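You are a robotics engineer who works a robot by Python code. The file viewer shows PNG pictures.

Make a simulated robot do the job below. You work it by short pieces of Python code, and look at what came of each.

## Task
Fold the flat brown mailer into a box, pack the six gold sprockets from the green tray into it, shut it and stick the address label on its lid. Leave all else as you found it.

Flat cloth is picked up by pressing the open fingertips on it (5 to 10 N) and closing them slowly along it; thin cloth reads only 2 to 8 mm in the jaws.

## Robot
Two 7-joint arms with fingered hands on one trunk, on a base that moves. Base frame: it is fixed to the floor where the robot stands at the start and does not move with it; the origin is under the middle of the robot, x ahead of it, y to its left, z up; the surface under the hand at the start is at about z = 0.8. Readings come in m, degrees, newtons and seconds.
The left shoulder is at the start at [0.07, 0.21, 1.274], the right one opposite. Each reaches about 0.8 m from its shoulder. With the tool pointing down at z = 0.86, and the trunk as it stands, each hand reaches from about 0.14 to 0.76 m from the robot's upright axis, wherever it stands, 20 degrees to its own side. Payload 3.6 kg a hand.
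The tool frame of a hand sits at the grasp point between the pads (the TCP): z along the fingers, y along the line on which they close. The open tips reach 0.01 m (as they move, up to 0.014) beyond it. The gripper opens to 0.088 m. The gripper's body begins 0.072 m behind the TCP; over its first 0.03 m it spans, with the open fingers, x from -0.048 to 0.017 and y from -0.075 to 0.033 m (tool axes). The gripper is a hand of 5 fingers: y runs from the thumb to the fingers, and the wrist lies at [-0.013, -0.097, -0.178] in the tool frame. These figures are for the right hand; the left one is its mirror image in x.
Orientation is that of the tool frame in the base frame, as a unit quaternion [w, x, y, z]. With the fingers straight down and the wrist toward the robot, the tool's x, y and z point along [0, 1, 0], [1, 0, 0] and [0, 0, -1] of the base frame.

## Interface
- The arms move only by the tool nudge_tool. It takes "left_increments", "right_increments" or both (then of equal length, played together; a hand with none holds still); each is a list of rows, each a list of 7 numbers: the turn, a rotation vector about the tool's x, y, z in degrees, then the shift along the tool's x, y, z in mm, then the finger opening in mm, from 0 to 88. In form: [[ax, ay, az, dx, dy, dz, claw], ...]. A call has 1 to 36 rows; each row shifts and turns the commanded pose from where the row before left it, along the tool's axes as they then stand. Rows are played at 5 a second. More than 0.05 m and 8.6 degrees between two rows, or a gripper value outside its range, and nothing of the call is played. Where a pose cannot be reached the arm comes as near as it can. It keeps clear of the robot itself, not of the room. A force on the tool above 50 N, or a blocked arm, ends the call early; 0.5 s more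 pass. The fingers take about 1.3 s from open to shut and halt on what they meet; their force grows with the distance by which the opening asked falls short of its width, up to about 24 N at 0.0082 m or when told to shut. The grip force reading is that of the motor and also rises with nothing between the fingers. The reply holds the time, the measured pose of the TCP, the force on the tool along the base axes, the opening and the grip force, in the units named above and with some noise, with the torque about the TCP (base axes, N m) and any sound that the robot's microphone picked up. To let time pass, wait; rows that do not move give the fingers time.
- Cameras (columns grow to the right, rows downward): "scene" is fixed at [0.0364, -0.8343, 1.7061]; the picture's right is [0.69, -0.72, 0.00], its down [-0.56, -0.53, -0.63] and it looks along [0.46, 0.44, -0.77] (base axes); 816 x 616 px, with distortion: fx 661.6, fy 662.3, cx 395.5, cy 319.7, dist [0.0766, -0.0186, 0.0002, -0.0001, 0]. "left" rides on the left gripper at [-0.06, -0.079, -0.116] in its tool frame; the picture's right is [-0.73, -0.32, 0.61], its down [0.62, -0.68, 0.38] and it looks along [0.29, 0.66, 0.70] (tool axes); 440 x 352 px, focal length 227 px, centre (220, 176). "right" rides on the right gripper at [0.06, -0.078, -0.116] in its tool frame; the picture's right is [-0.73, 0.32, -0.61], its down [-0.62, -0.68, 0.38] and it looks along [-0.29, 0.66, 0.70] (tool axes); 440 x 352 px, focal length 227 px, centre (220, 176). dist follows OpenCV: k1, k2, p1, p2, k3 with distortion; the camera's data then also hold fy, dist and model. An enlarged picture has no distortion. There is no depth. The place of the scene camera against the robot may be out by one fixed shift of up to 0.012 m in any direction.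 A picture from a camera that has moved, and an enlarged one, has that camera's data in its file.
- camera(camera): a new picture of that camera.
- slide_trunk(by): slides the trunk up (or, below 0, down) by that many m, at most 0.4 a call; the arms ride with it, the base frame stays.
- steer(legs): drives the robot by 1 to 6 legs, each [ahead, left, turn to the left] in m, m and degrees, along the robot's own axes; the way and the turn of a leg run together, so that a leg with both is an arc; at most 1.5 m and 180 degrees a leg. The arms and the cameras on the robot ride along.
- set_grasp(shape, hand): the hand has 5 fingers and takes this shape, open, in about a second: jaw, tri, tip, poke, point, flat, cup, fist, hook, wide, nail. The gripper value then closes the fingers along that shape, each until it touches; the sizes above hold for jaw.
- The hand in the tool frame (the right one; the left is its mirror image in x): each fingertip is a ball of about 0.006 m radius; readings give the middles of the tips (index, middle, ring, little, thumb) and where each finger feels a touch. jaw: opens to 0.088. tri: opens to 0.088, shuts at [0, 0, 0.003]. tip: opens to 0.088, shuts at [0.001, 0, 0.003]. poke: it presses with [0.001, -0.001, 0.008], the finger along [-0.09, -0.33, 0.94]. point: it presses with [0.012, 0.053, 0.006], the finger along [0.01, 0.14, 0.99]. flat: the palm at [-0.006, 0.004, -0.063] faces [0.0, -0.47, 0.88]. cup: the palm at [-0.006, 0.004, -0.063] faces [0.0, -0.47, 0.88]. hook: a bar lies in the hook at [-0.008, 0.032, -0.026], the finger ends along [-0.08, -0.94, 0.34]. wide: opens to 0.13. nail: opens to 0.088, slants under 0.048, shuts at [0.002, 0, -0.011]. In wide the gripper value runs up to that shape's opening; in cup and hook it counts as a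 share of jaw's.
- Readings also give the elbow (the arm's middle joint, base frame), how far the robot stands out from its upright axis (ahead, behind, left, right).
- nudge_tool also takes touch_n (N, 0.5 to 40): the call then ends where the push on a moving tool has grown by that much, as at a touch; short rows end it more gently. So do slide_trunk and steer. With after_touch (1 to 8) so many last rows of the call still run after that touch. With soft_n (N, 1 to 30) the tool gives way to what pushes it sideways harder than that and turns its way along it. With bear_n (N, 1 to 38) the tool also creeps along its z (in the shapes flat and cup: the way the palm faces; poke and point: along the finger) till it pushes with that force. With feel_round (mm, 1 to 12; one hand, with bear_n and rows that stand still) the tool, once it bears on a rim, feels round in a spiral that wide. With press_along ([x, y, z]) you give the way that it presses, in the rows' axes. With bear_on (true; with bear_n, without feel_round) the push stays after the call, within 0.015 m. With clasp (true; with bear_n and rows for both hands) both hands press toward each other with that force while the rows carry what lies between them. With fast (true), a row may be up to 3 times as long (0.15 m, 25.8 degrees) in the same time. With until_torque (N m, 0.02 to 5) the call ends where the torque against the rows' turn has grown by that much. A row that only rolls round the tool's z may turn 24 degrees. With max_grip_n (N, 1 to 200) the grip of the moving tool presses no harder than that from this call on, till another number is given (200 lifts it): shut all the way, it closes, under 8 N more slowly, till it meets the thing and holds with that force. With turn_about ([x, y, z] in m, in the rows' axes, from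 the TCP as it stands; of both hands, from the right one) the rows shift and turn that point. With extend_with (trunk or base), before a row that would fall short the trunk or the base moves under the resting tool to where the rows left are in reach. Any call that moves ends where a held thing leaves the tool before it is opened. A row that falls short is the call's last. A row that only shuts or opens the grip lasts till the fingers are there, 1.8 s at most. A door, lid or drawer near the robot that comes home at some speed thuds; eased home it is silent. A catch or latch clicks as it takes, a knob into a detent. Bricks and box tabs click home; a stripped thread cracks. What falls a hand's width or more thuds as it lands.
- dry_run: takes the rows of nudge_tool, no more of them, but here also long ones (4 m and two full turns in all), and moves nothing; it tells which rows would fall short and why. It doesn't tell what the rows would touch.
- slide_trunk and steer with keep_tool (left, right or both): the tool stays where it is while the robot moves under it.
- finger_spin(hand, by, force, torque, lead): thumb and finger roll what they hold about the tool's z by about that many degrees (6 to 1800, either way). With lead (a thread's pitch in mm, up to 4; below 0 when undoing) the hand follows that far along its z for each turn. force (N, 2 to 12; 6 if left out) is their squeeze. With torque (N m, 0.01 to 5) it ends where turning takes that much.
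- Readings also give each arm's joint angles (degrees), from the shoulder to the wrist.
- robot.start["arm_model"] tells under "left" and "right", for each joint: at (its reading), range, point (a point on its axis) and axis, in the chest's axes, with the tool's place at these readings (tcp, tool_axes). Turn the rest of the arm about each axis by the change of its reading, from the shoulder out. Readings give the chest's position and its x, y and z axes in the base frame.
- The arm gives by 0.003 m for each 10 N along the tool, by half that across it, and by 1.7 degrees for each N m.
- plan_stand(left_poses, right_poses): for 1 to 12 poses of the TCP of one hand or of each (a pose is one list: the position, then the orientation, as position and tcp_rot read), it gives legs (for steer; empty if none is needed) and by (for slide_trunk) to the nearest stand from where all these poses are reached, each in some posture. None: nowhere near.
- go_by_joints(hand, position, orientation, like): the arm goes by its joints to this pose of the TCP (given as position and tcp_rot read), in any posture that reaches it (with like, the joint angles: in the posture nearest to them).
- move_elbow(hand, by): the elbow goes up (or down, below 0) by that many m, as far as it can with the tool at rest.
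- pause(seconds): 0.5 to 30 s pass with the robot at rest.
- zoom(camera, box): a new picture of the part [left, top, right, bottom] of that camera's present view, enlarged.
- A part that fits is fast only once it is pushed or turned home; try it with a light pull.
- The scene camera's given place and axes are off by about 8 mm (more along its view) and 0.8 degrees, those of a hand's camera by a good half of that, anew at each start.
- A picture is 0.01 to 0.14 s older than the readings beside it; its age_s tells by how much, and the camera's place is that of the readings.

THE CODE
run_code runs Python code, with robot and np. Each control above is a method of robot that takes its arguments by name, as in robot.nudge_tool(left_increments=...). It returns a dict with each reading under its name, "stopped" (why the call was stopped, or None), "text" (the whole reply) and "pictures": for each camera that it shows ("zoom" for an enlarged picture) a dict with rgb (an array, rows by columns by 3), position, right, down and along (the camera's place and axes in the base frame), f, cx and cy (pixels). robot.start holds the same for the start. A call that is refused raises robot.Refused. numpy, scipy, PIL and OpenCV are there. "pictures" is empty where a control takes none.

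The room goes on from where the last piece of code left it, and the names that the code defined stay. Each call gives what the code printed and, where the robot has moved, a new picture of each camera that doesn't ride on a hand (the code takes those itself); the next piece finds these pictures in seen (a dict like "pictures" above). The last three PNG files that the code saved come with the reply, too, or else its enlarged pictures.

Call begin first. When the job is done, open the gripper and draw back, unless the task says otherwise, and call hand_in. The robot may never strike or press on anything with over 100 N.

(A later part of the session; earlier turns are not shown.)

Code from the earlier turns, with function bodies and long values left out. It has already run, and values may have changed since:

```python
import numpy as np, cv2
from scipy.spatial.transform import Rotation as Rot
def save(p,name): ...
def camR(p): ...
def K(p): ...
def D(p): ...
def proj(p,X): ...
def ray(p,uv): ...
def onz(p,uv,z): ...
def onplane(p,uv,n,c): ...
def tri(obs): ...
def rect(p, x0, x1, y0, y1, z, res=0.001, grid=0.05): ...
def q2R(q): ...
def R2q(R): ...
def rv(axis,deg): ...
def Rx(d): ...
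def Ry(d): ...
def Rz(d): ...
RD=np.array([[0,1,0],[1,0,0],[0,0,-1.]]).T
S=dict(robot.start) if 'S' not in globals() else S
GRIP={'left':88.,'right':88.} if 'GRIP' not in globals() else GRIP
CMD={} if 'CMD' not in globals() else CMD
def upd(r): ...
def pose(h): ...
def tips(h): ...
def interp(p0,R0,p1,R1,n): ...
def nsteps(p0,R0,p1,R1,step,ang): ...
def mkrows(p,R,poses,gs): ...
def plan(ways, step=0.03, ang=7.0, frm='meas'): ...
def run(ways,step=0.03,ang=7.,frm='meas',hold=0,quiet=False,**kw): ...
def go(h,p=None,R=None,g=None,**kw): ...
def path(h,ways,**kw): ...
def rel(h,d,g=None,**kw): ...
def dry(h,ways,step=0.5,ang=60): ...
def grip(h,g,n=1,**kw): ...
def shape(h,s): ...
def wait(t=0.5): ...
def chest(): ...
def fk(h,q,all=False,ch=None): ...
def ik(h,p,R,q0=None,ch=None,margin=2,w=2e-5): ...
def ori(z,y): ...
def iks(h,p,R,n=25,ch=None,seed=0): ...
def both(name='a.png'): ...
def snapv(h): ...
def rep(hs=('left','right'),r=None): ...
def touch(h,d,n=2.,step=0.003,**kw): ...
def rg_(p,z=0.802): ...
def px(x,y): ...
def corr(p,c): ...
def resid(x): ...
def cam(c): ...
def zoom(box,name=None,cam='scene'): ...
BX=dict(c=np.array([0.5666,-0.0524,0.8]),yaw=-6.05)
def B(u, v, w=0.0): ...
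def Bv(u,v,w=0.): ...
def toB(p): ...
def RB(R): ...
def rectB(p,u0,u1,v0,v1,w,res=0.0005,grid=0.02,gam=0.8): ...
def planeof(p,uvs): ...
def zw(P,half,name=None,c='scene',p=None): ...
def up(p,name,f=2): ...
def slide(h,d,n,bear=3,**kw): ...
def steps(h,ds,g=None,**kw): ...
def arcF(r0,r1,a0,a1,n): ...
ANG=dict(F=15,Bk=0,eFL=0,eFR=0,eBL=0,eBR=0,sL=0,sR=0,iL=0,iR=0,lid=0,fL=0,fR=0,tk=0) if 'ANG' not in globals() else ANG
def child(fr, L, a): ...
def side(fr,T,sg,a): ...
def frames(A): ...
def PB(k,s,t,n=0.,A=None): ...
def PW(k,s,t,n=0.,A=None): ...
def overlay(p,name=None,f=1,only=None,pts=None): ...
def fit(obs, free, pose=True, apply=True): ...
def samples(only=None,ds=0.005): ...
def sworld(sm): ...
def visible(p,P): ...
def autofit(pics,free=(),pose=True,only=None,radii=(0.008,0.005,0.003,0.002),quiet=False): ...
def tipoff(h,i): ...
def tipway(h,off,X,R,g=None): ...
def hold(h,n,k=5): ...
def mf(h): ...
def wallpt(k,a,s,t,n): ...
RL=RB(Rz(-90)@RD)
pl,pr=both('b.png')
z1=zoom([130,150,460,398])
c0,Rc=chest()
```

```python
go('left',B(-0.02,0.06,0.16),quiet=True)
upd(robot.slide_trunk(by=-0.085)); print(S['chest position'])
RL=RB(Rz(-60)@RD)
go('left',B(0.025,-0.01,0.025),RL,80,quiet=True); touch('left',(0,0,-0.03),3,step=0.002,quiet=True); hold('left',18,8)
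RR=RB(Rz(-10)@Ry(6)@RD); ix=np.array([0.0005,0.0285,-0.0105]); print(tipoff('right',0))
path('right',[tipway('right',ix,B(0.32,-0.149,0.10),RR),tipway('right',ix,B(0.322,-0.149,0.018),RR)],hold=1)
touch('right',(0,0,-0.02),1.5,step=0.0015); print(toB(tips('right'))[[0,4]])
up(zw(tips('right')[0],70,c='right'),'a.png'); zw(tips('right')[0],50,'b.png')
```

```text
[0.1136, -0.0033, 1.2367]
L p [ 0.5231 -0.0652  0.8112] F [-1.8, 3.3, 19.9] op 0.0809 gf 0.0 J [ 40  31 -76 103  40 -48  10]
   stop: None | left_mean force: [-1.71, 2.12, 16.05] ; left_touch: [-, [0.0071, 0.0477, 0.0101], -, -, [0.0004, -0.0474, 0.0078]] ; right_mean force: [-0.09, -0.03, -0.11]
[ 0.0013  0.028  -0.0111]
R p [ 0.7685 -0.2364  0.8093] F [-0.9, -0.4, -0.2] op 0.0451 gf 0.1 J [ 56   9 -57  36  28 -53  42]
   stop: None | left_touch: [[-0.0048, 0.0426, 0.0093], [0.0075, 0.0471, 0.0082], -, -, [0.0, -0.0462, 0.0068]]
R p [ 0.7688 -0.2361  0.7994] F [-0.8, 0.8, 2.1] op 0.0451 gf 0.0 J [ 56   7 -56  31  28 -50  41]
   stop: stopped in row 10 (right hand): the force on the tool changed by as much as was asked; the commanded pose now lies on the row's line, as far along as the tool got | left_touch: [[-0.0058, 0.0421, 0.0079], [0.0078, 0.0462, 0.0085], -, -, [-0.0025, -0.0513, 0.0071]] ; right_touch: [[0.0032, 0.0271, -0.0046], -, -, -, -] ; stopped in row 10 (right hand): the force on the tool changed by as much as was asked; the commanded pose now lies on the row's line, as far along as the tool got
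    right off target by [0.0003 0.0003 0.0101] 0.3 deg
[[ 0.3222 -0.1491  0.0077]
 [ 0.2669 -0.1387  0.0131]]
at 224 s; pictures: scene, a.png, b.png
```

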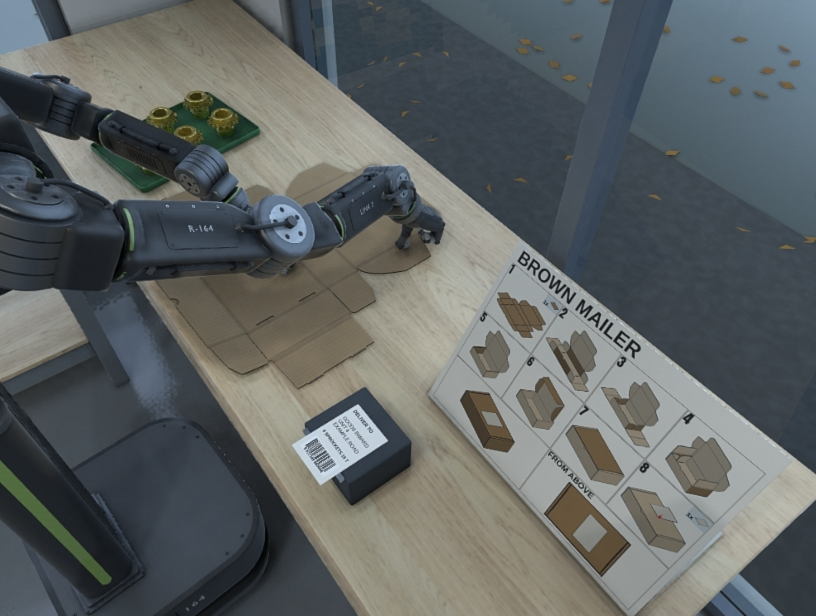

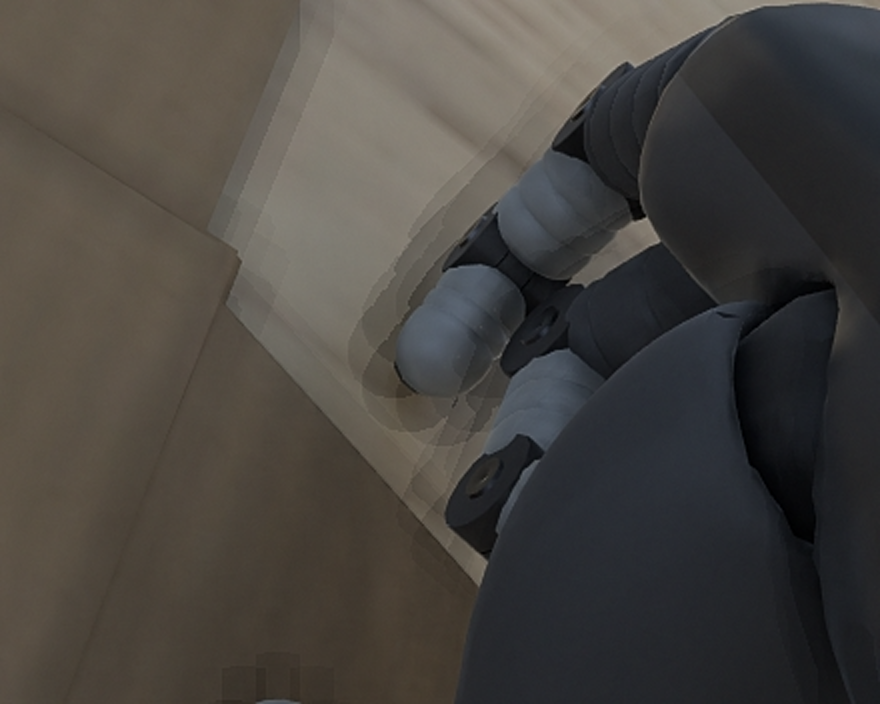

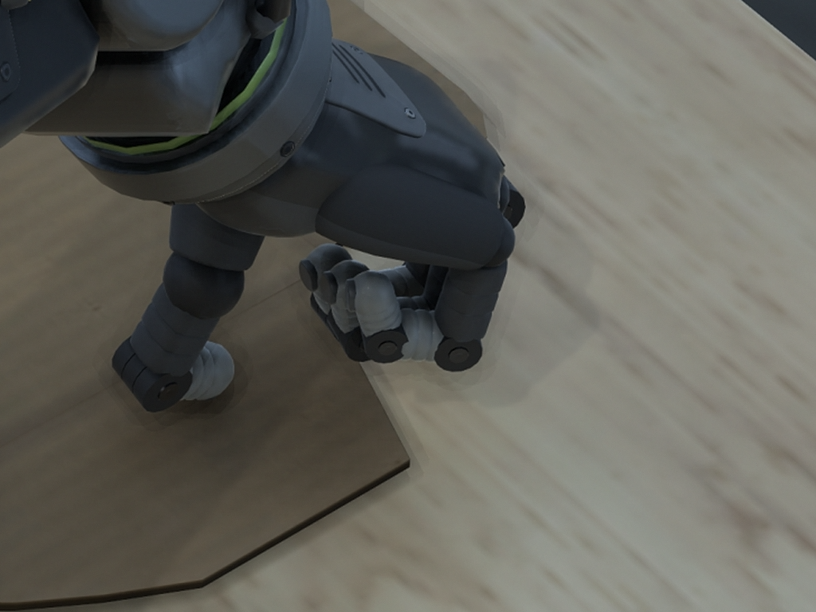

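```python
def fm(h,t=0.6):
    wait(t); return mf(h)
for i in range(6):
    slide('right',Bv(-0.003,0),2,bear=1.5); f=fm('right'); print(toB(tips('right'))[0],f)
    if f[0]>2.2: break
up(zw(tips('right')[0],70,c='right'),'a.png'); zw(tips('right')[0],50,'b.png')
```

```text
R p [ 0.7664 -0.2361  0.7992] F [0.8, -0.3, 1.4] op 0.0471 gf 0.0 J [ 56   8 -56  34  28 -51  42]
   stop: None | left_touch: [[-0.0055, 0.0436, 0.0079], [0.008, 0.0474, 0.0089], -, -, [-0.0021, -0.0508, 0.0067]] ; right_touch: [[0.0029, 0.0286, -0.0034], -, -, -, -]
[ 0.3215 -0.1495  0.0058] [0.4492 0.1068 2.01  ]
R p [ 0.7626 -0.2367  0.7988] F [0.5, -0.1, 0.7] op 0.0449 gf 0.0 J [ 55   9 -57  36  27 -52  43]
   stop: None | left_touch: [[-0.0052, 0.0425, 0.008], [0.0077, 0.0468, 0.0089], -, -, [-0.0018, -0.0513, 0.0075]] ; right_touch: [[0.0035, 0.0274, -0.0039], -, -, -, -]
[ 0.3165 -0.1508  0.007 ] [0.3224 0.0072 0.59  ]
R p [ 0.7591 -0.2359  0.799 ] F [-0.2, -0.2, 2.1] op 0.0461 gf 0.1 J [ 54  10 -57  39  27 -53  44]
   stop: None | left_touch: [[-0.005, 0.0429, 0.0081], [0.0077, 0.0475, 0.009], -, -, [-0.0021, -0.0505, 0.0072]] ; right_touch: [[0.0031, 0.0283, -0.0037], -, -, -, -]
[ 0.3132 -0.1508  0.0073] [ 0.7942 -0.1759  1.34  ]
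R p [ 0.7568 -0.2351  0.7978] F [0.2, 0.6, 2.5] op 0.0453 gf 0.1 J [ 53  11 -57  41  26 -54  45]
   stop: None | left_touch: [[-0.0055, 0.0432, 0.008], [0.0075, 0.0471, 0.0087], -, -, [-0.0014, -0.0514, 0.0072]] ; right_touch: [[0.0024, 0.0271, -0.0034], -, -, -, -]
[ 0.3105 -0.1502  0.0061] [0.4636 0.3515 2.05  ]
R p [ 0.7549 -0.2332  0.8009] F [0.4, -0.4, 0.9] op 0.047 gf 0.1 J [ 53  11 -57  43  26 -54  46]
   stop: None | left_touch: [[-0.0041, 0.043, 0.0082], [0.0075, 0.0463, 0.0081], -, -, [-0.0007, -0.0511, 0.0067]] ; right_touch: [[0.0029, 0.0283, -0.0042], -, -, -, -]
[ 0.3096 -0.1483  0.0077] [ 1.1675 -0.1713  1.31  ]
R p [ 0.7532 -0.2343  0.7999] F [3.8, -0.3, 3.0] op 0.0466 gf 0.0 J [ 52  12 -57  44  26 -55  46]
   stop: None | left_touch: [[-0.0052, 0.0427, 0.0082], [0.0078, 0.0469, 0.0076], -, -, [-0.0028, -0.051, 0.0079]] ; right_touch: [[0.0009, 0.0265, -0.0061], -, -, -, -]
[ 0.3089 -0.1493  0.0075] [ 3.3871 -0.0054  2.66  ]
at 233 s; pictures: scene, a.png, b.png
```

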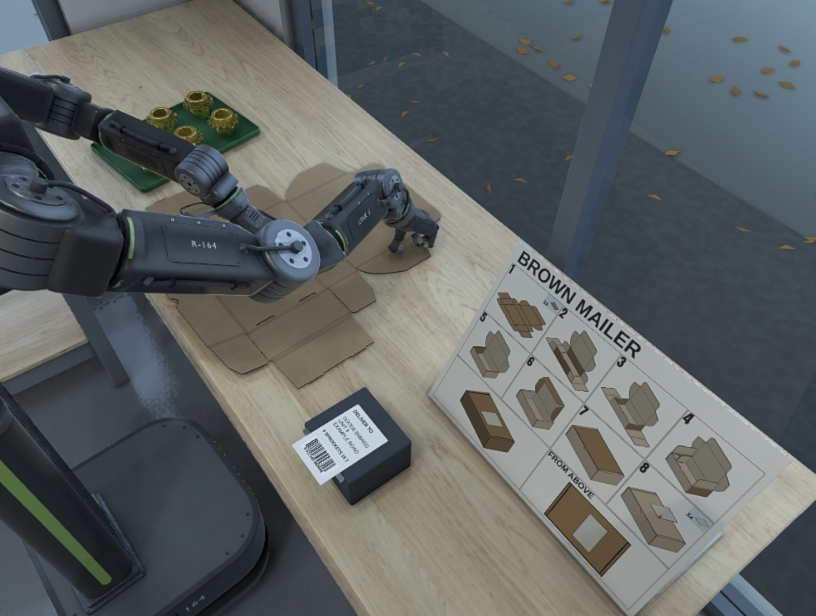

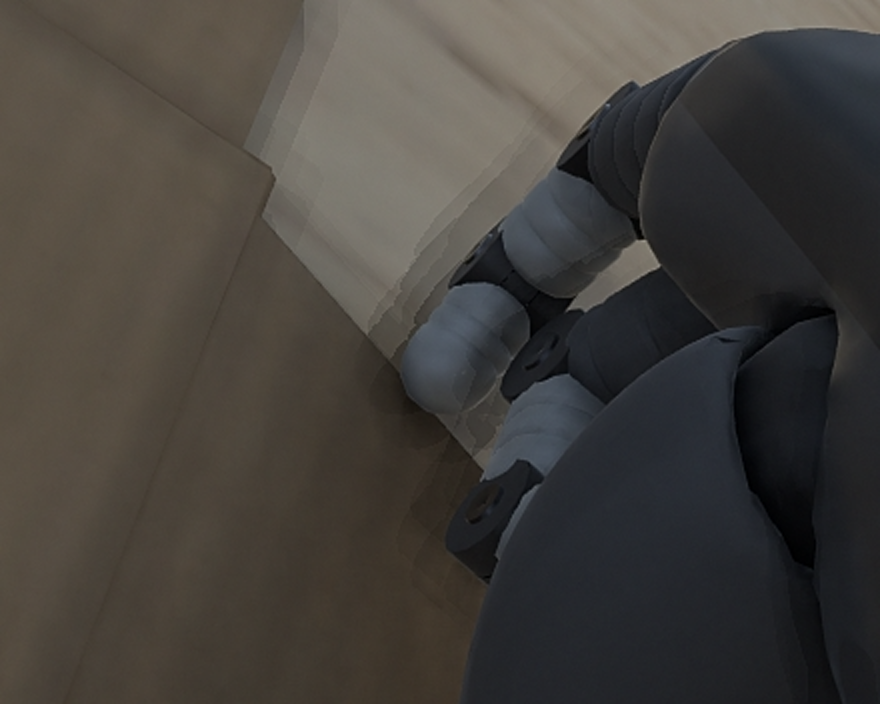

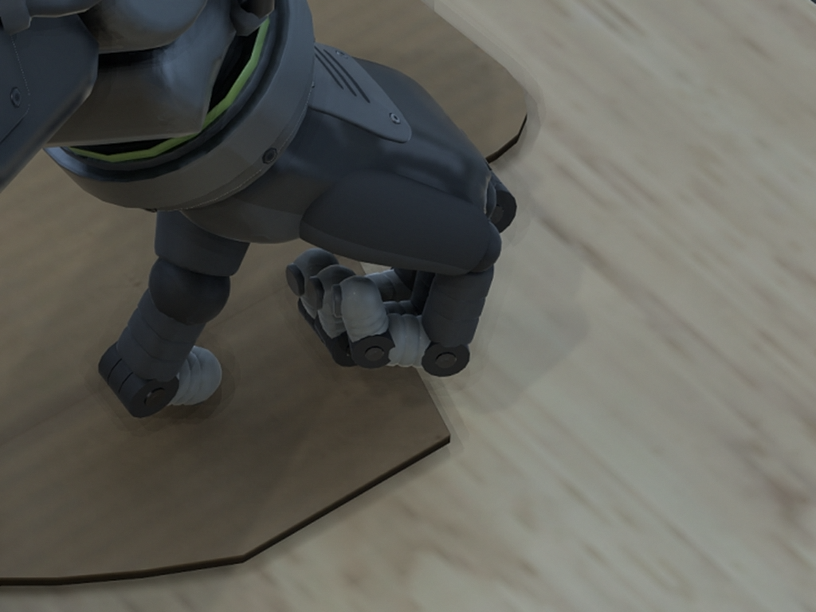

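```python
def qsteps(h,ds,g=None,dR=None,**kw):
    p,R=pose(h); rows=[[0,0,0,*map(float,R.T@np.array(d)*1000),float(GRIP[h] if g is None else g)] for d in ds]
    r=upd(robot.nudge_tool(**{h+'_increments':rows},**kw)); CMD[h]=pose(h); return r
def edgelift(h,i,hinge,out,dts,Ft=3.,gain=0.0004,lost=0.8):
    # hinge: point (box frame); out: horizontal unit dir from hinge to the edge
    out=np.array(out,float); upv=np.array([0,0,1.]); f=mf(h)
    for dt in dts:
        X=toB(tips(h)[i])-hinge; a=np.arctan2(X@upv,X@out); r=np.hypot(X@upv,X@out); er=out*np.cos(a)+upv*np.sin(a); et=-out*np.sin(a)+upv*np.cos(a)
        dr=np.clip((f@er-Ft)*gain,-0.001,0.001); a2=a+dt/r
        d=(r+dr)*(out*np.cos(a2)+upv*np.sin(a2))-r*er; n=max(1,int(np.ceil(abs(dt)/0.003)))
        qsteps(h,[Bv(*d)/n]*n+[np.zeros(3)]*3); f=mf(h)
        X=toB(tips(h)[i])-hinge; a=np.arctan2(X@upv,X@out); er=out*np.cos(a)+upv*np.sin(a); et=-out*np.sin(a)+upv*np.cos(a)
        t=S.get(h+'_touch'); 
        print('a %.1f r %.4f Fr %.2f Ft %.2f'%(np.degrees(a),np.hypot(X@upv,X@out),f@er,f@et),'F',np.round(f,1),t[i] if t and 'touch' in S['text'] and h+'_touch' in S['text'] else None)
        if f@er<lost and abs(f@et)<lost: print('lost'); return False
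    return True
edgelift('right',0,np.array([0.085,0,0.001]),[1,0,0],[0.002,0.002,0.002,0.003,0.003],Ft=3.5)
up(zw(tips('right')[0],70,c='right'),'a.png'); zw(tips('right')[0],50,'b.png')
```

```text
a 1.4 r 0.2216 Fr 4.69 Ft 0.18 F [ 4.7 -0.3  0.3] [0.0017, 0.0286, -0.0038]
a 2.5 r 0.2222 Fr 5.81 Ft -0.54 F [ 5.8  0.  -0.3] [0.0038, 0.028, -0.0041]
a 2.8 r 0.2229 Fr 5.31 Ft -0.71 F [ 5.3 -1.2 -0.4] [0.0033, 0.0273, -0.0046]
a 3.7 r 0.2228 Fr 4.98 Ft -0.18 F [ 5.  -1.7  0.1] [0.0036, 0.0271, -0.0035]
a 4.4 r 0.2217 Fr 4.00 Ft -0.68 F [ 4.  -1.8 -0.4] [0.0029, 0.0259, -0.0048]
at 238 s; pictures: scene, a.png, b.png
```

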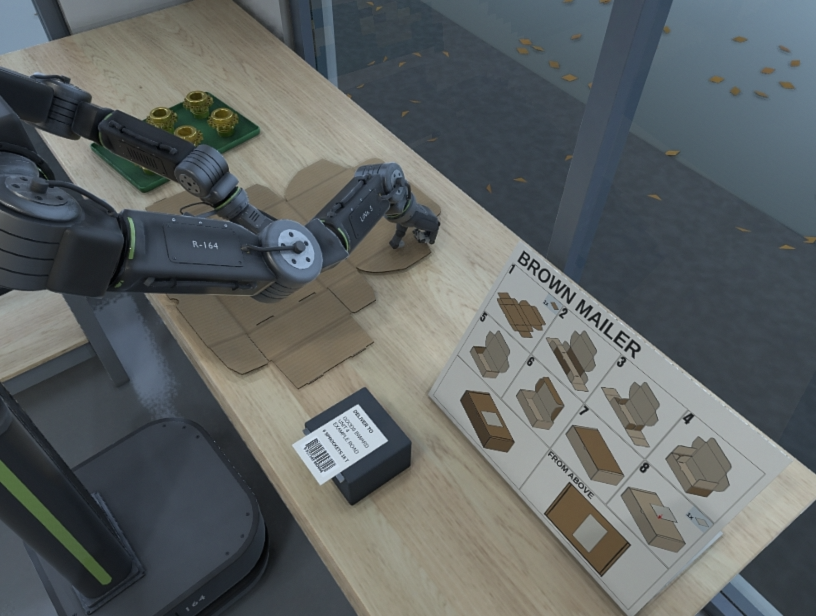

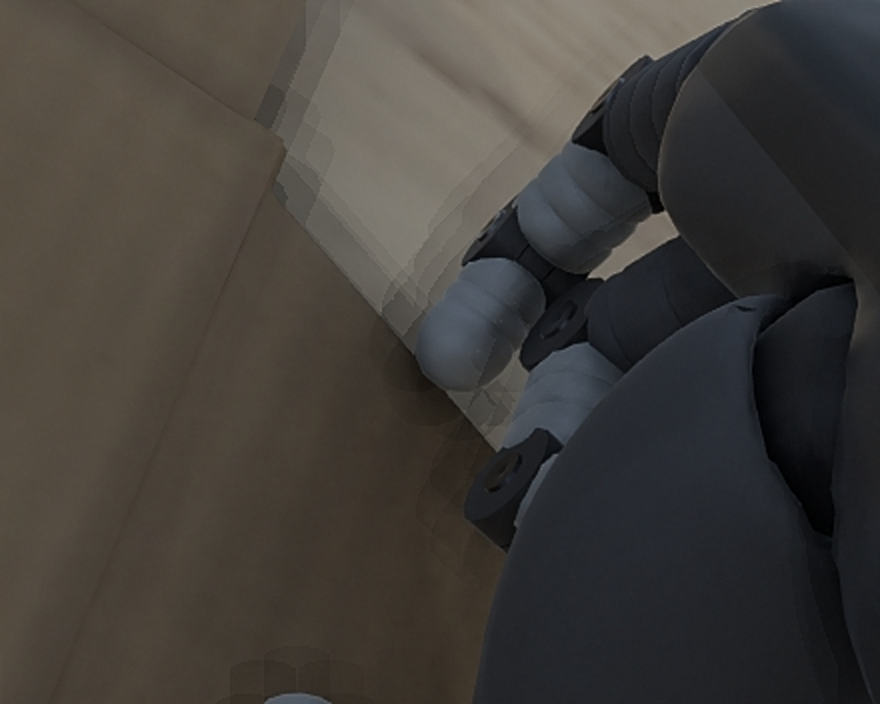

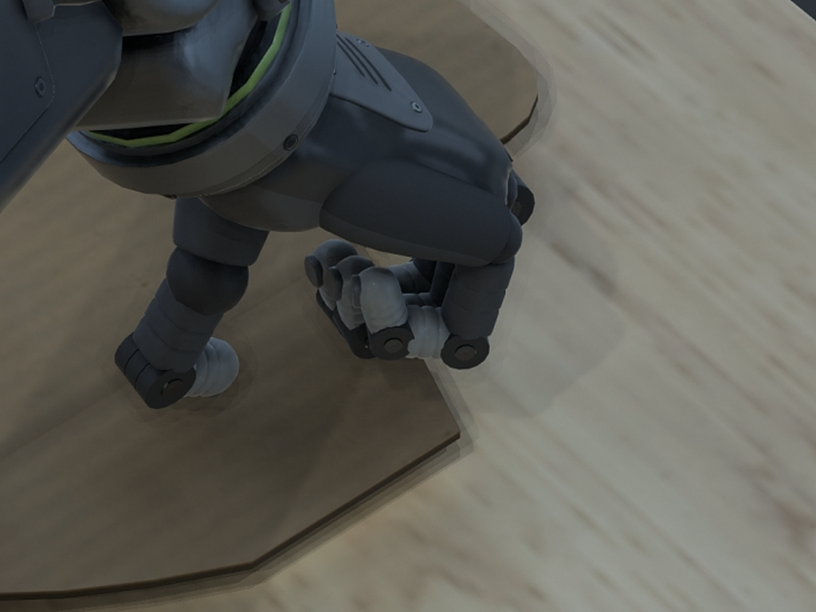

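```python
ok=edgelift('right',0,np.array([0.085,0,0.001]),[1,0,0],[0.005]*4+[0.008]*4+[0.01]*6,Ft=4.)
up(cam('right'),'a.png'); z1=zoom([220,90,480,285],'b.png')
```

```text
a 5.6 r 0.2212 Fr 3.53 Ft -0.36 F [ 3.5 -1.1 -0. ] [0.0032, 0.0276, -0.0045]
a 7.0 r 0.2233 Fr 3.87 Ft -0.74 F [ 3.9 -0.8 -0.3] [0.0026, 0.0268, -0.0047]
a 8.1 r 0.2223 Fr 3.83 Ft -1.08 F [ 3.9 -0.2 -0.5] [0.003, 0.027, -0.0032]
a 9.8 r 0.2246 Fr 3.95 Ft -0.80 F [ 4.  -0.3 -0.1] [0.003, 0.0269, -0.0043]
a 11.4 r 0.2224 Fr 3.93 Ft -1.00 F [ 4.  -0.5 -0.2] [0.0034, 0.0282, -0.0042]
a 13.8 r 0.2230 Fr 4.42 Ft -1.07 F [ 4.5 -1.2  0. ] [0.0032, 0.0272, -0.0047]
a 16.0 r 0.2221 Fr 3.84 Ft -0.59 F [ 3.9 -1.8  0.5] [0.0034, 0.0268, -0.0037]
a 18.2 r 0.2223 Fr 4.79 Ft -1.27 F [ 5.  -1.7  0.3] [0.0033, 0.0277, -0.0037]
a 20.6 r 0.2233 Fr 4.89 Ft -1.20 F [ 5.  -2.6  0.6] [0.0035, 0.0271, -0.0042]
a 23.3 r 0.2238 Fr 5.37 Ft -1.51 F [ 5.5 -2.1  0.7] [0.003, 0.0273, -0.0042]
a 25.3 r 0.2238 Fr 3.55 Ft -1.25 F [ 3.7 -1.3  0.4] [0.003, 0.0267, -0.0028]
a 28.3 r 0.2237 Fr -0.00 Ft 0.15 F [-0.1  0.   0.1] None
lost
at 254 s; pictures: scene, a.png, b.png
```

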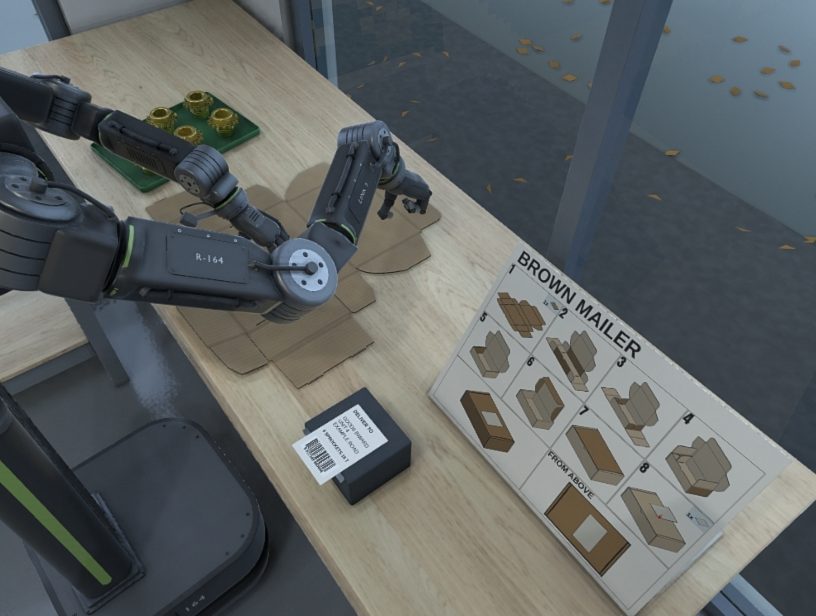

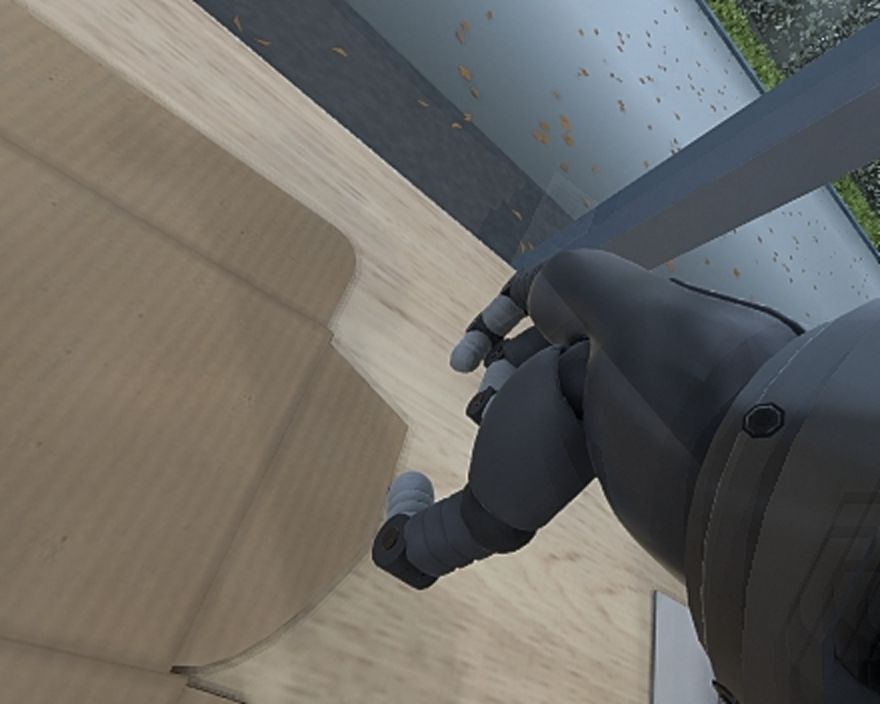

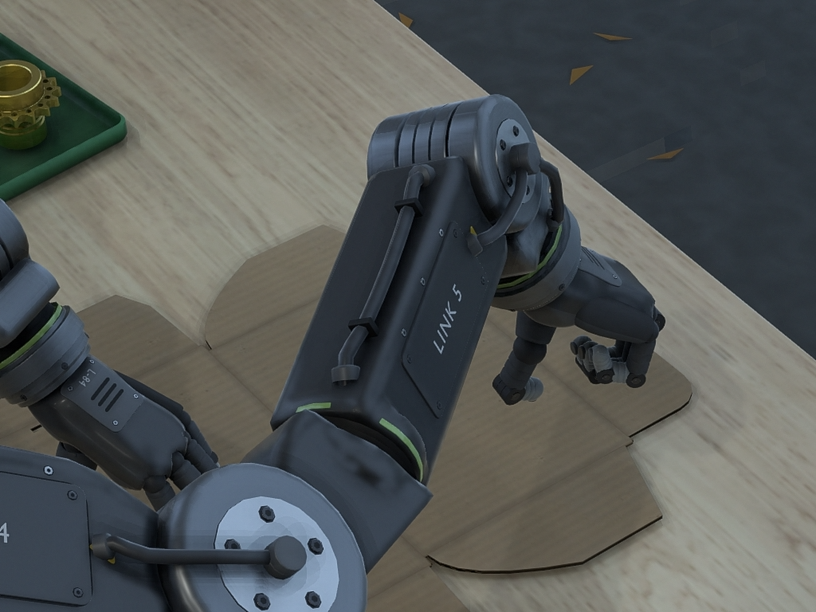

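```python
z1=zoom([150,120,480,398]); autofit([z1,cam('right')],['F','fR','Bk'])
RR=RB(Rz(-17)@Ry(6)@RD)
en=np.array([0.943,-0.333,0])
def approach(h,i,dirv,stepl=0.002,n=8,fstop=2.0,bear=1.5):
    for k in range(n):
        p,R=pose(h); dd=R.T@Bv(*dirv)*stepl*1000/2
        upd(robot.nudge_tool(**{h+'_increments':[[0,0,0,*map(float,dd),GRIP[h]]]*2},bear_n=bear)); f=fm(h,0.5)
        print(toB(tips(h)[i]),f,S[h+'_touch'][i] if h+'_touch' in S['text'] else None)
        if -f@np.array(dirv)>fstop: break
E0=PB('fR',0.054,0.1389); print(E0)
path('right',[tipway('right',ix,B(*(E0+en*0.012+[0,0,0.05])),RR),tipway('right',ix,B(*(E0+en*0.011+[0,0,0.015])),RR)],hold=1)
touch('right',(0,0,-0.02),1.5,step=0.0015,quiet=True); print(toB(tips('right'))[[0,4]])
approach('right',0,-en)
up(zw(tips('right')[0],70,c='right'),'a.png'); zw(tips('right')[0],50,'b.png')
```

```text
fit n 421 med 0.55 moved [-1.1 -0.2] -0.36 c [ 0.4981 -0.0511  0.8   ] yaw -8.76 {'F': 10.6, 'fR': 4.2, 'Bk': 0.6}
[ 0.2973 -0.1744  0.0072]
R p [ 0.7479 -0.2597  0.8146] F [-0.2, -0.1, 0.0] op 0.0461 gf 0.1 J [ 52  15 -53  49  23 -61  51]
   stop: None | left_touch: [[-0.0045, 0.0419, 0.0079], [0.008, 0.0471, 0.0075], -, -, [-0.0012, -0.0513, 0.0064]]
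[[ 0.3091 -0.1778  0.0076]
 [ 0.254  -0.1605  0.0129]]
[ 0.3057 -0.1765  0.0063] [0.5808 0.302  2.2   ] [0.0037, 0.0263, -0.0039]
[ 0.3035 -0.1777  0.0084] [ 0.5809 -0.2241  0.62  ] [0.0032, 0.0274, -0.0043]
[ 0.304  -0.1759  0.007 ] [ 0.9642 -0.6103  2.25  ] [0.0021, 0.0283, -0.0041]
[ 0.3    -0.1749  0.0059] [1.3351 0.0034 2.06  ] [0.002, 0.0268, -0.0043]
[ 0.2995 -0.1747  0.0084] [ 2.7891 -1.2903  1.47  ] [-0.0016, 0.0275, -0.0059]
at 266 s; pictures: scene, a.png, b.png
```

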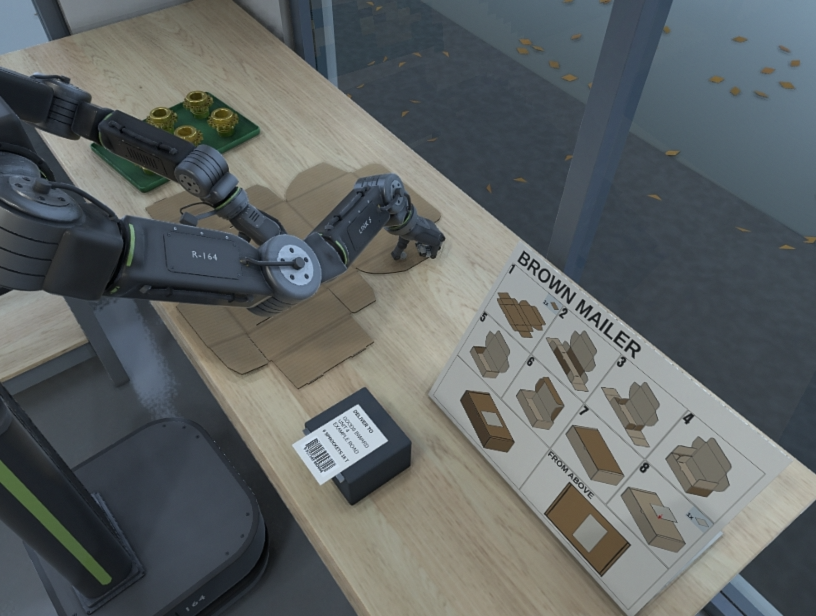

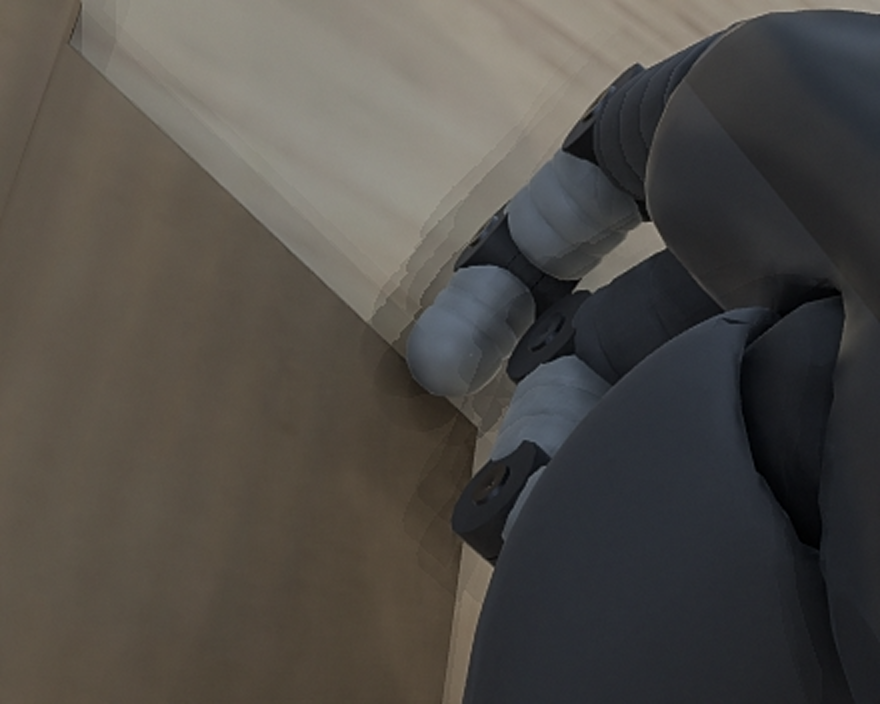

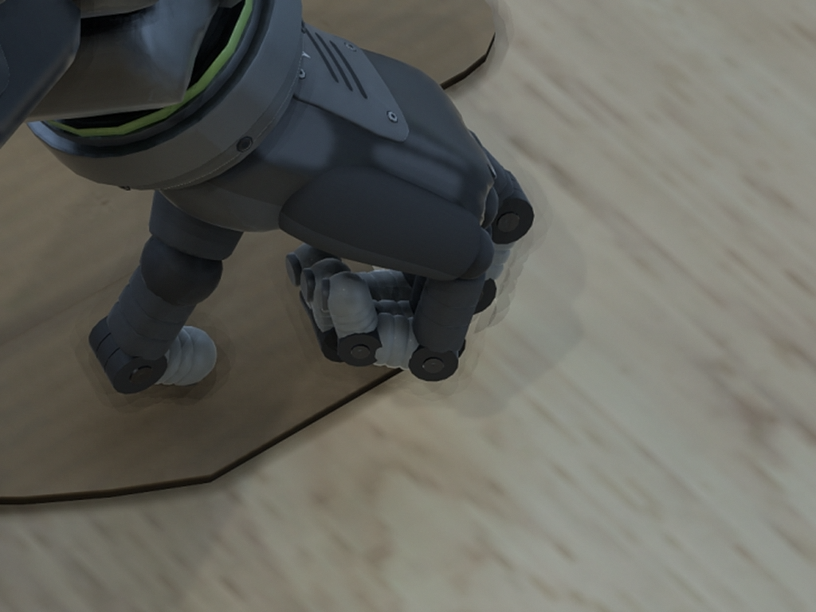

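```python
rel('right',Bv(0.006,-0.003,0.0),quiet=True); rel('right',(0,0,0.06),quiet=True)
c0,Rc=chest(); th=np.array([-0.001,-0.0285,-0.0105])
for dz in (0,-0.05,-0.10):
    for yaw,roll,s in [(60,0,0.08),(70,0,0.08),(70,0,0.11),(70,15,0.11),(80,20,0.11),(80,20,0.125)]:
        R=RB(Ry(-roll)@Rz(yaw)@Ry(-12)@RD); p=B(0.1585+s,-0.197,0.006)-R@th
        q,e,a=ik('right',p,R,ch=(c0+[0,0,dz],Rc)); print(dz,yaw,roll,s,np.round(q),round(e,4),round(a,1),np.round(fk('right',q,True,(c0+[0,0,dz],Rc))[2][3],2))
sc=cam('scene'); 
```

```text
0 60 0 0.08 [ 46.  14. -18.  33.  73. -60. -81.] 0.0 0.0 [ 0.38 -0.31  1.05]
0 70 0 0.08 [ 57.  11. -26.  12.  84. -64. -99.] 0.0019 0.9 [ 0.41 -0.3   1.09]
0 70 0 0.11 [ 59.  12. -43.  11. 100. -57. -98.] 0.013 5.8 [ 0.42 -0.29  1.1 ]
0 70 15 0.11 [  55.   11.  -19.   12.   86.  -57. -115.] 0.0015 0.6 [ 0.41 -0.3   1.09]
0 80 20 0.11 [  56.   12.  -36.   12.  102.  -59. -125.] 0.0033 1.5 [ 0.41 -0.3   1.09]
0 80 20 0.125 [  57.   12.  -41.   11.  107.  -55. -125.] 0.0092 3.9 [ 0.41 -0.3   1.09]
-0.05 60 0 0.08 [ 43.  19. -22.  49.  73. -63. -67.] 0.0 0.0 [ 0.36 -0.34  0.99]
-0.05 70 0 0.08 [ 48.  16. -19.  38.  73. -71. -81.] 0.0 0.0 [ 0.38 -0.32  1.01]
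-0.05 70 0 0.11 [ 63.  12. -37.  11.  92. -64. -94.] 0.0041 2.0 [ 0.43 -0.3   1.07]
-0.05 70 15 0.11 [ 46.  15. -16.  40.  76. -62. -94.] 0.0 0.0 [ 0.38 -0.32  1.  ]
-0.05 80 20 0.11 [  48.   15.  -15.   37.   76.  -67. -106.] 0.0 0.0 [ 0.38 -0.32  1.01]
-0.05 80 20 0.125 [  56.   11.  -11.   19.   74.  -66. -116.] 0.0002 0.1 [ 0.41 -0.3   1.04]
-0.1 60 0 0.08 [ 44.  23. -25.  59.  73. -66. -58.] 0.0 0.0 [ 0.36 -0.35  0.95]
-0.1 70 0 0.08 [ 48.  20. -22.  50.  75. -74. -71.] 0.0 0.0 [ 0.37 -0.34  0.96]
-0.1 70 0 0.11 [ 59.  14. -18.  28.  71. -74. -82.] 0.0001 0.0 [ 0.41 -0.31  1.  ]
-0.1 70 15 0.11 [ 45.  20. -19.  52.  76. -64. -83.] 0.0 0.0 [ 0.37 -0.34  0.95]
-0.1 80 20 0.11 [ 47.  19. -18.  50.  77. -69. -95.] 0.0 0.0 [ 0.37 -0.34  0.96]
-0.1 80 20 0.125 [  51.   16.  -17.   41.   76.  -70. -100.] 0.0 0.0 [ 0.39 -0.33  0.97]
at 268 s; pictures: scene
```

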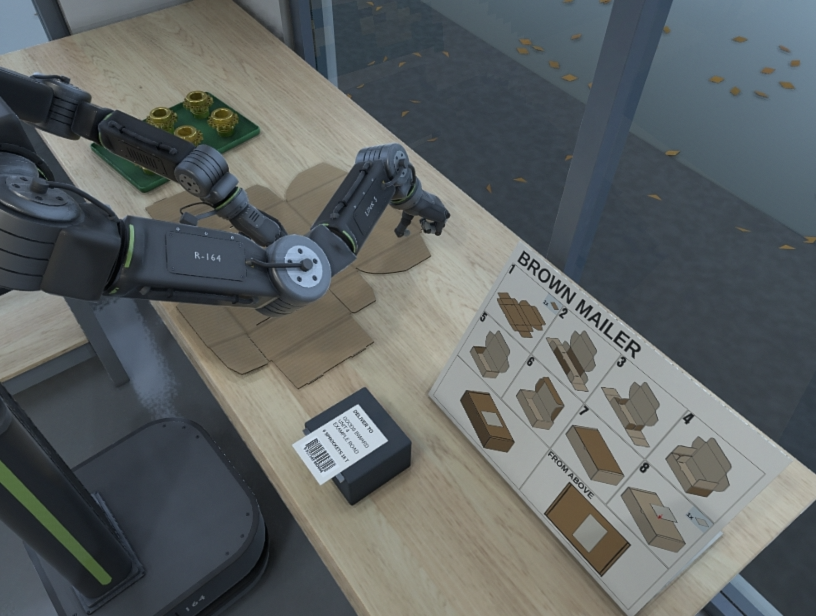

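```python
rel('left',(0,0,0.08),quiet=True); rel('right',Bv(-0.03,-0.02,0.06),quiet=True)
upd(robot.slide_trunk(by=-0.05)); print(S['chest position'])
go('left',B(0.035,-0.01,0.025),RB(Rz(-60)@RD),80,quiet=True); touch('left',(0,0,-0.03),3,step=0.002,quiet=True); hold('left',18,8)
RR=RB(Ry(-4)@Rz(72)@Ry(-13)@RD)
path('right',[tipway('right',th,B(0.22,-0.20,0.07),RB(Rz(30)@RD)),tipway('right',th,B(0.245,-0.20,0.05),RR),tipway('right',th,B(0.246,-0.199,0.016),RR)],hold=1)
touch('right',(0,0,-0.02),1.5,step=0.0015,quiet=True); print(toB(tips('right'))[[0,4]])
approach('right',4,[0,1,0],fstop=2.2,bear=2)
up(zw(tips('right')[4],70,c='right'),'a.png'); zw(tips('right')[4],50,'b.png')
```

```text
[0.1127, -0.0026, 1.1843]
L p [ 0.5314 -0.0658  0.8117] F [-1.8, 3.0, 19.9] op 0.076 gf 0.0 J [ 44  32 -74 109  44 -54  11]
   stop: None | left_mean force: [-0.88, 2.84, 15.52] ; left_touch: [-, [0.0071, 0.0474, 0.0097], -, -, [-0.0018, -0.0504, 0.0067]] ; right_mean force: [0.13, -0.12, 0.08]
R p [ 0.7258 -0.26    0.813 ] F [0.2, 0.0, 0.0] op 0.0455 gf 0.1 J [ 53  24 -44  39  99 -63 -85]
   stop: None | left_touch: [-, [0.008, 0.048, 0.0099], -, -, [-0.0032, -0.0488, 0.0078]]
    right off target by [ 0.002  -0.002   0.0002] 0.3 deg
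[[ 0.2657 -0.145   0.0212]
 [ 0.2493 -0.2003  0.0068]]
[ 0.2474 -0.2006  0.0068] [-0.1563 -1.3495  2.27  ] [-0.0004, -0.0322, -0.0049]
[ 0.2481 -0.1976  0.0065] [-0.2126 -0.9839  2.97  ] [-0.0013, -0.0319, -0.0052]
[ 0.2472 -0.1958  0.0063] [-0.088  -0.8736  2.95  ] [-0.0015, -0.0316, -0.0052]
[ 0.2476 -0.194   0.0066] [-1.1655 -0.2504  2.51  ] [-0.0014, -0.0322, -0.0049]
[ 0.2472 -0.1915  0.0065] [ 0.6045 -0.18    1.74  ] [-0.001, -0.0318, -0.0056]
[ 0.2477 -0.1903  0.0067] [ 0.1957 -1.2042  3.51  ] [-0.0008, -0.0316, -0.0046]
[ 0.2475 -0.1882  0.0066] [-0.6844 -2.3213  1.65  ] [0.0028, -0.029, -0.0049]
at 294 s; pictures: scene, a.png, b.png
```

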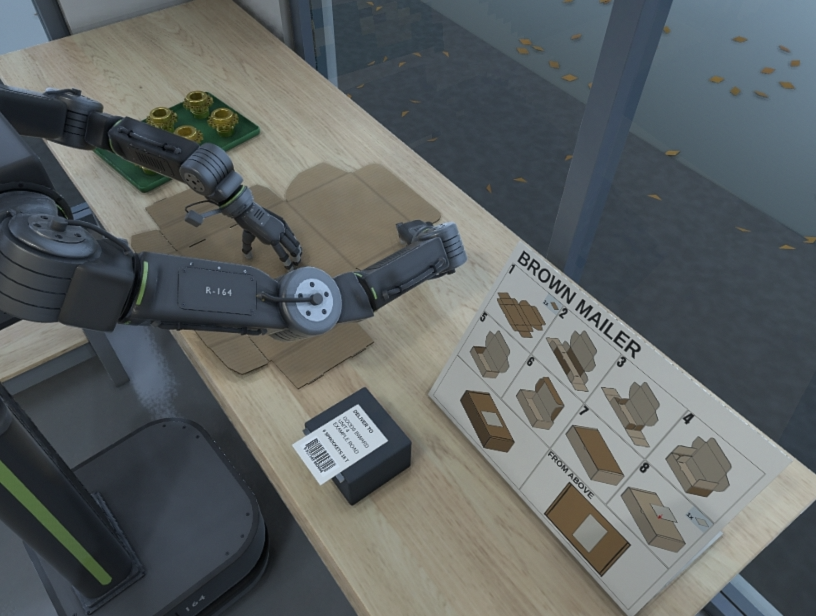

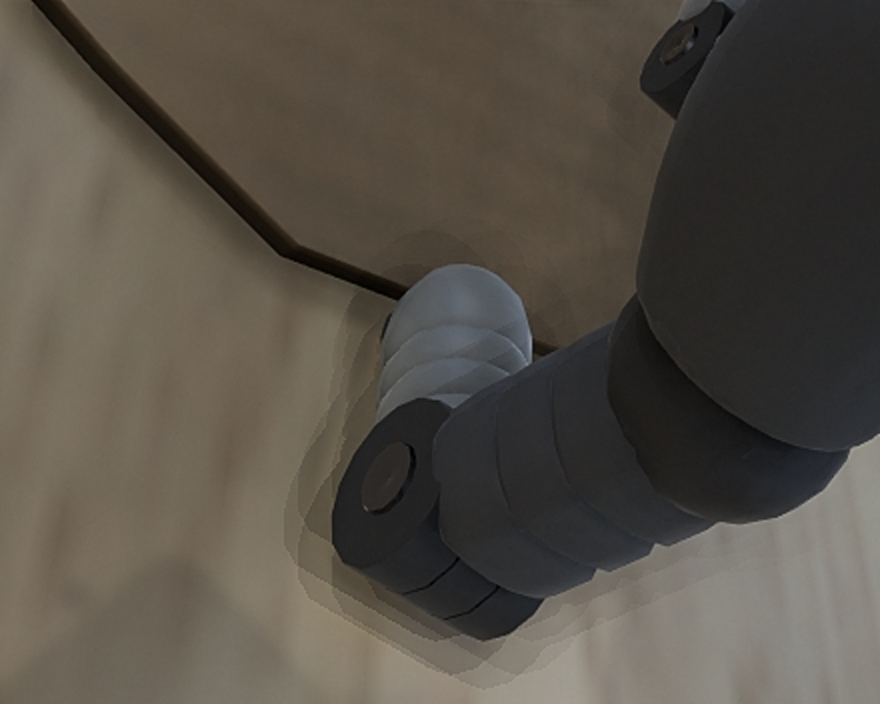

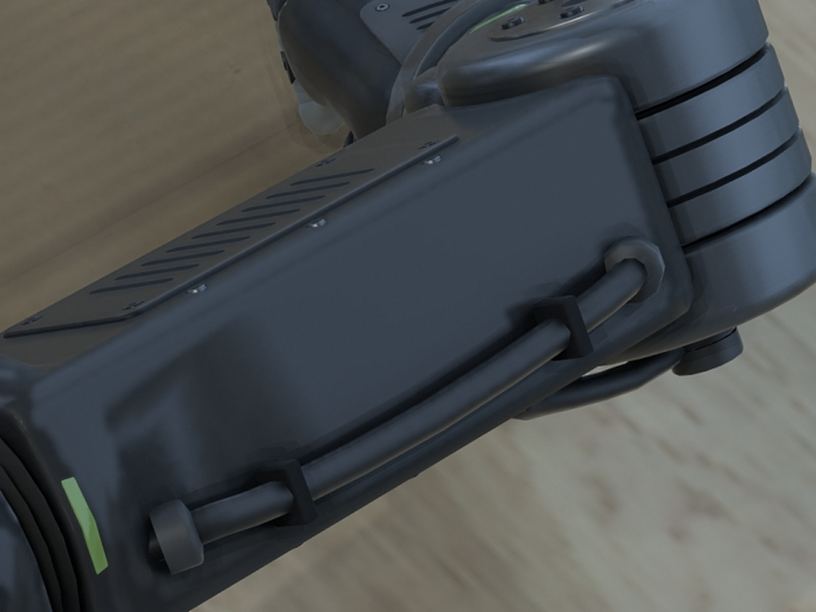

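```python
def rstep(h,d,dRw,off,n=None,holdn=3,g=None,**kw):
    # move tool point 'off' by world d while rotating by world rotation dRw about it
    p,R=pose(h); X=p+R@off; R1=dRw@R; ang=np.degrees(np.linalg.norm(Rot.from_matrix(dRw).as_rotvec()))
    n=n or max(1,int(np.ceil(np.linalg.norm(d)/0.003)),int(np.ceil(ang/2.5)))
    ps=[(Xi-Ri@off,Ri) for Xi,Ri in interp(X,R,X+d,R1,n)]; g1=GRIP[h] if g is None else g
    rows=mkrows(p,R,ps,np.linspace(GRIP[h],g1,n+1)[1:])+[[0,0,0,0,0,0,float(g1)]]*holdn
    r=upd(robot.nudge_tool(**{h+'_increments':rows},**kw)); GRIP[h]=g1; CMD[h]=pose(h)
    if r['stopped'] or 'reach' in r['text']: rep(h)
    return r
def tch(h,i): return S[h+'_touch'][i] if h+'_touch' in S['text'] else None
NT=np.array([0,-0.027,-0.005])
def flaplift(seq,Fv=3.2):
    h='right'; f=mf(h)
    for dt,dp,dro in seq:
        X=toB(tips(h)[4])-[0.085,0,0.001]; a=np.arctan2(X[2],X[0]); r=np.hypot(X[0],X[2]); er=np.array([np.cos(a),0,np.sin(a)])
        dv=np.clip((Fv+f[1])*0.0004,-0.001,0.0012); dr=np.clip(f@er*0.0003,-0.0008,0.0008); a2=a+dt/r
        d=(r+dr)*np.array([np.cos(a2),0,np.sin(a2)])-r*er+[0,dv,0]
        rstep(h,Bv(*d),rv(Bv(0,1),-dro)@rv(Bv(*er),dp) ,NT); f=mf(h)
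        X=toB(tips(h)[4]); a=np.arctan2(X[2],X[0]-0.085); er=np.array([np.cos(a),0,np.sin(a)]); et=np.array([-np.sin(a),0,np.cos(a)])
        print('a %.1f'%np.degrees(a),X,'Fr %.2f Fv %.2f Ft %.2f'%(f@er,f[1],f@et),tch(h,4),tch(h,0))
        if np.linalg.norm(f)<0.8: print('lost'); return False
flaplift([(0,0,0),(0.002,0,0),(0.002,1,0),(0.002,2,0),(0.003,3,0),(0.003,4,1),(0.003,4,1)])
up(zw(tips('right')[4],70,c='right'),'a.png')
```

```text
a 2.4 [ 0.2477 -0.1884  0.0067] Fr 0.02 Fv -2.77 Ft 1.44 [0.0027, -0.0297, -0.0048] None
a 2.9 [ 0.2453 -0.1893  0.0083] Fr 0.70 Fv -2.33 Ft -0.28 [0.0048, -0.0267, -0.0056] None
a 3.3 [ 0.2468 -0.1894  0.0093] Fr 1.09 Fv -4.15 Ft -0.42 [0.0046, -0.027, -0.0047] None
a 4.5 [ 0.248  -0.1879  0.0128] Fr 1.44 Fv -4.65 Ft -0.22 [0.0056, -0.0281, -0.0055] None
a 5.2 [ 0.247  -0.1889  0.0148] Fr 0.39 Fv -2.65 Ft -0.12 [0.0056, -0.0268, -0.0047] None
a 6.3 [ 0.2471 -0.1877  0.018 ] Fr 0.01 Fv -2.65 Ft -0.73 [0.0063, -0.0263, -0.0059] None
a 7.1 [ 0.2455 -0.1876  0.0199] Fr -0.08 Fv 0.06 Ft -0.16 None None
lost
at 304 s; pictures: scene, a.png
```

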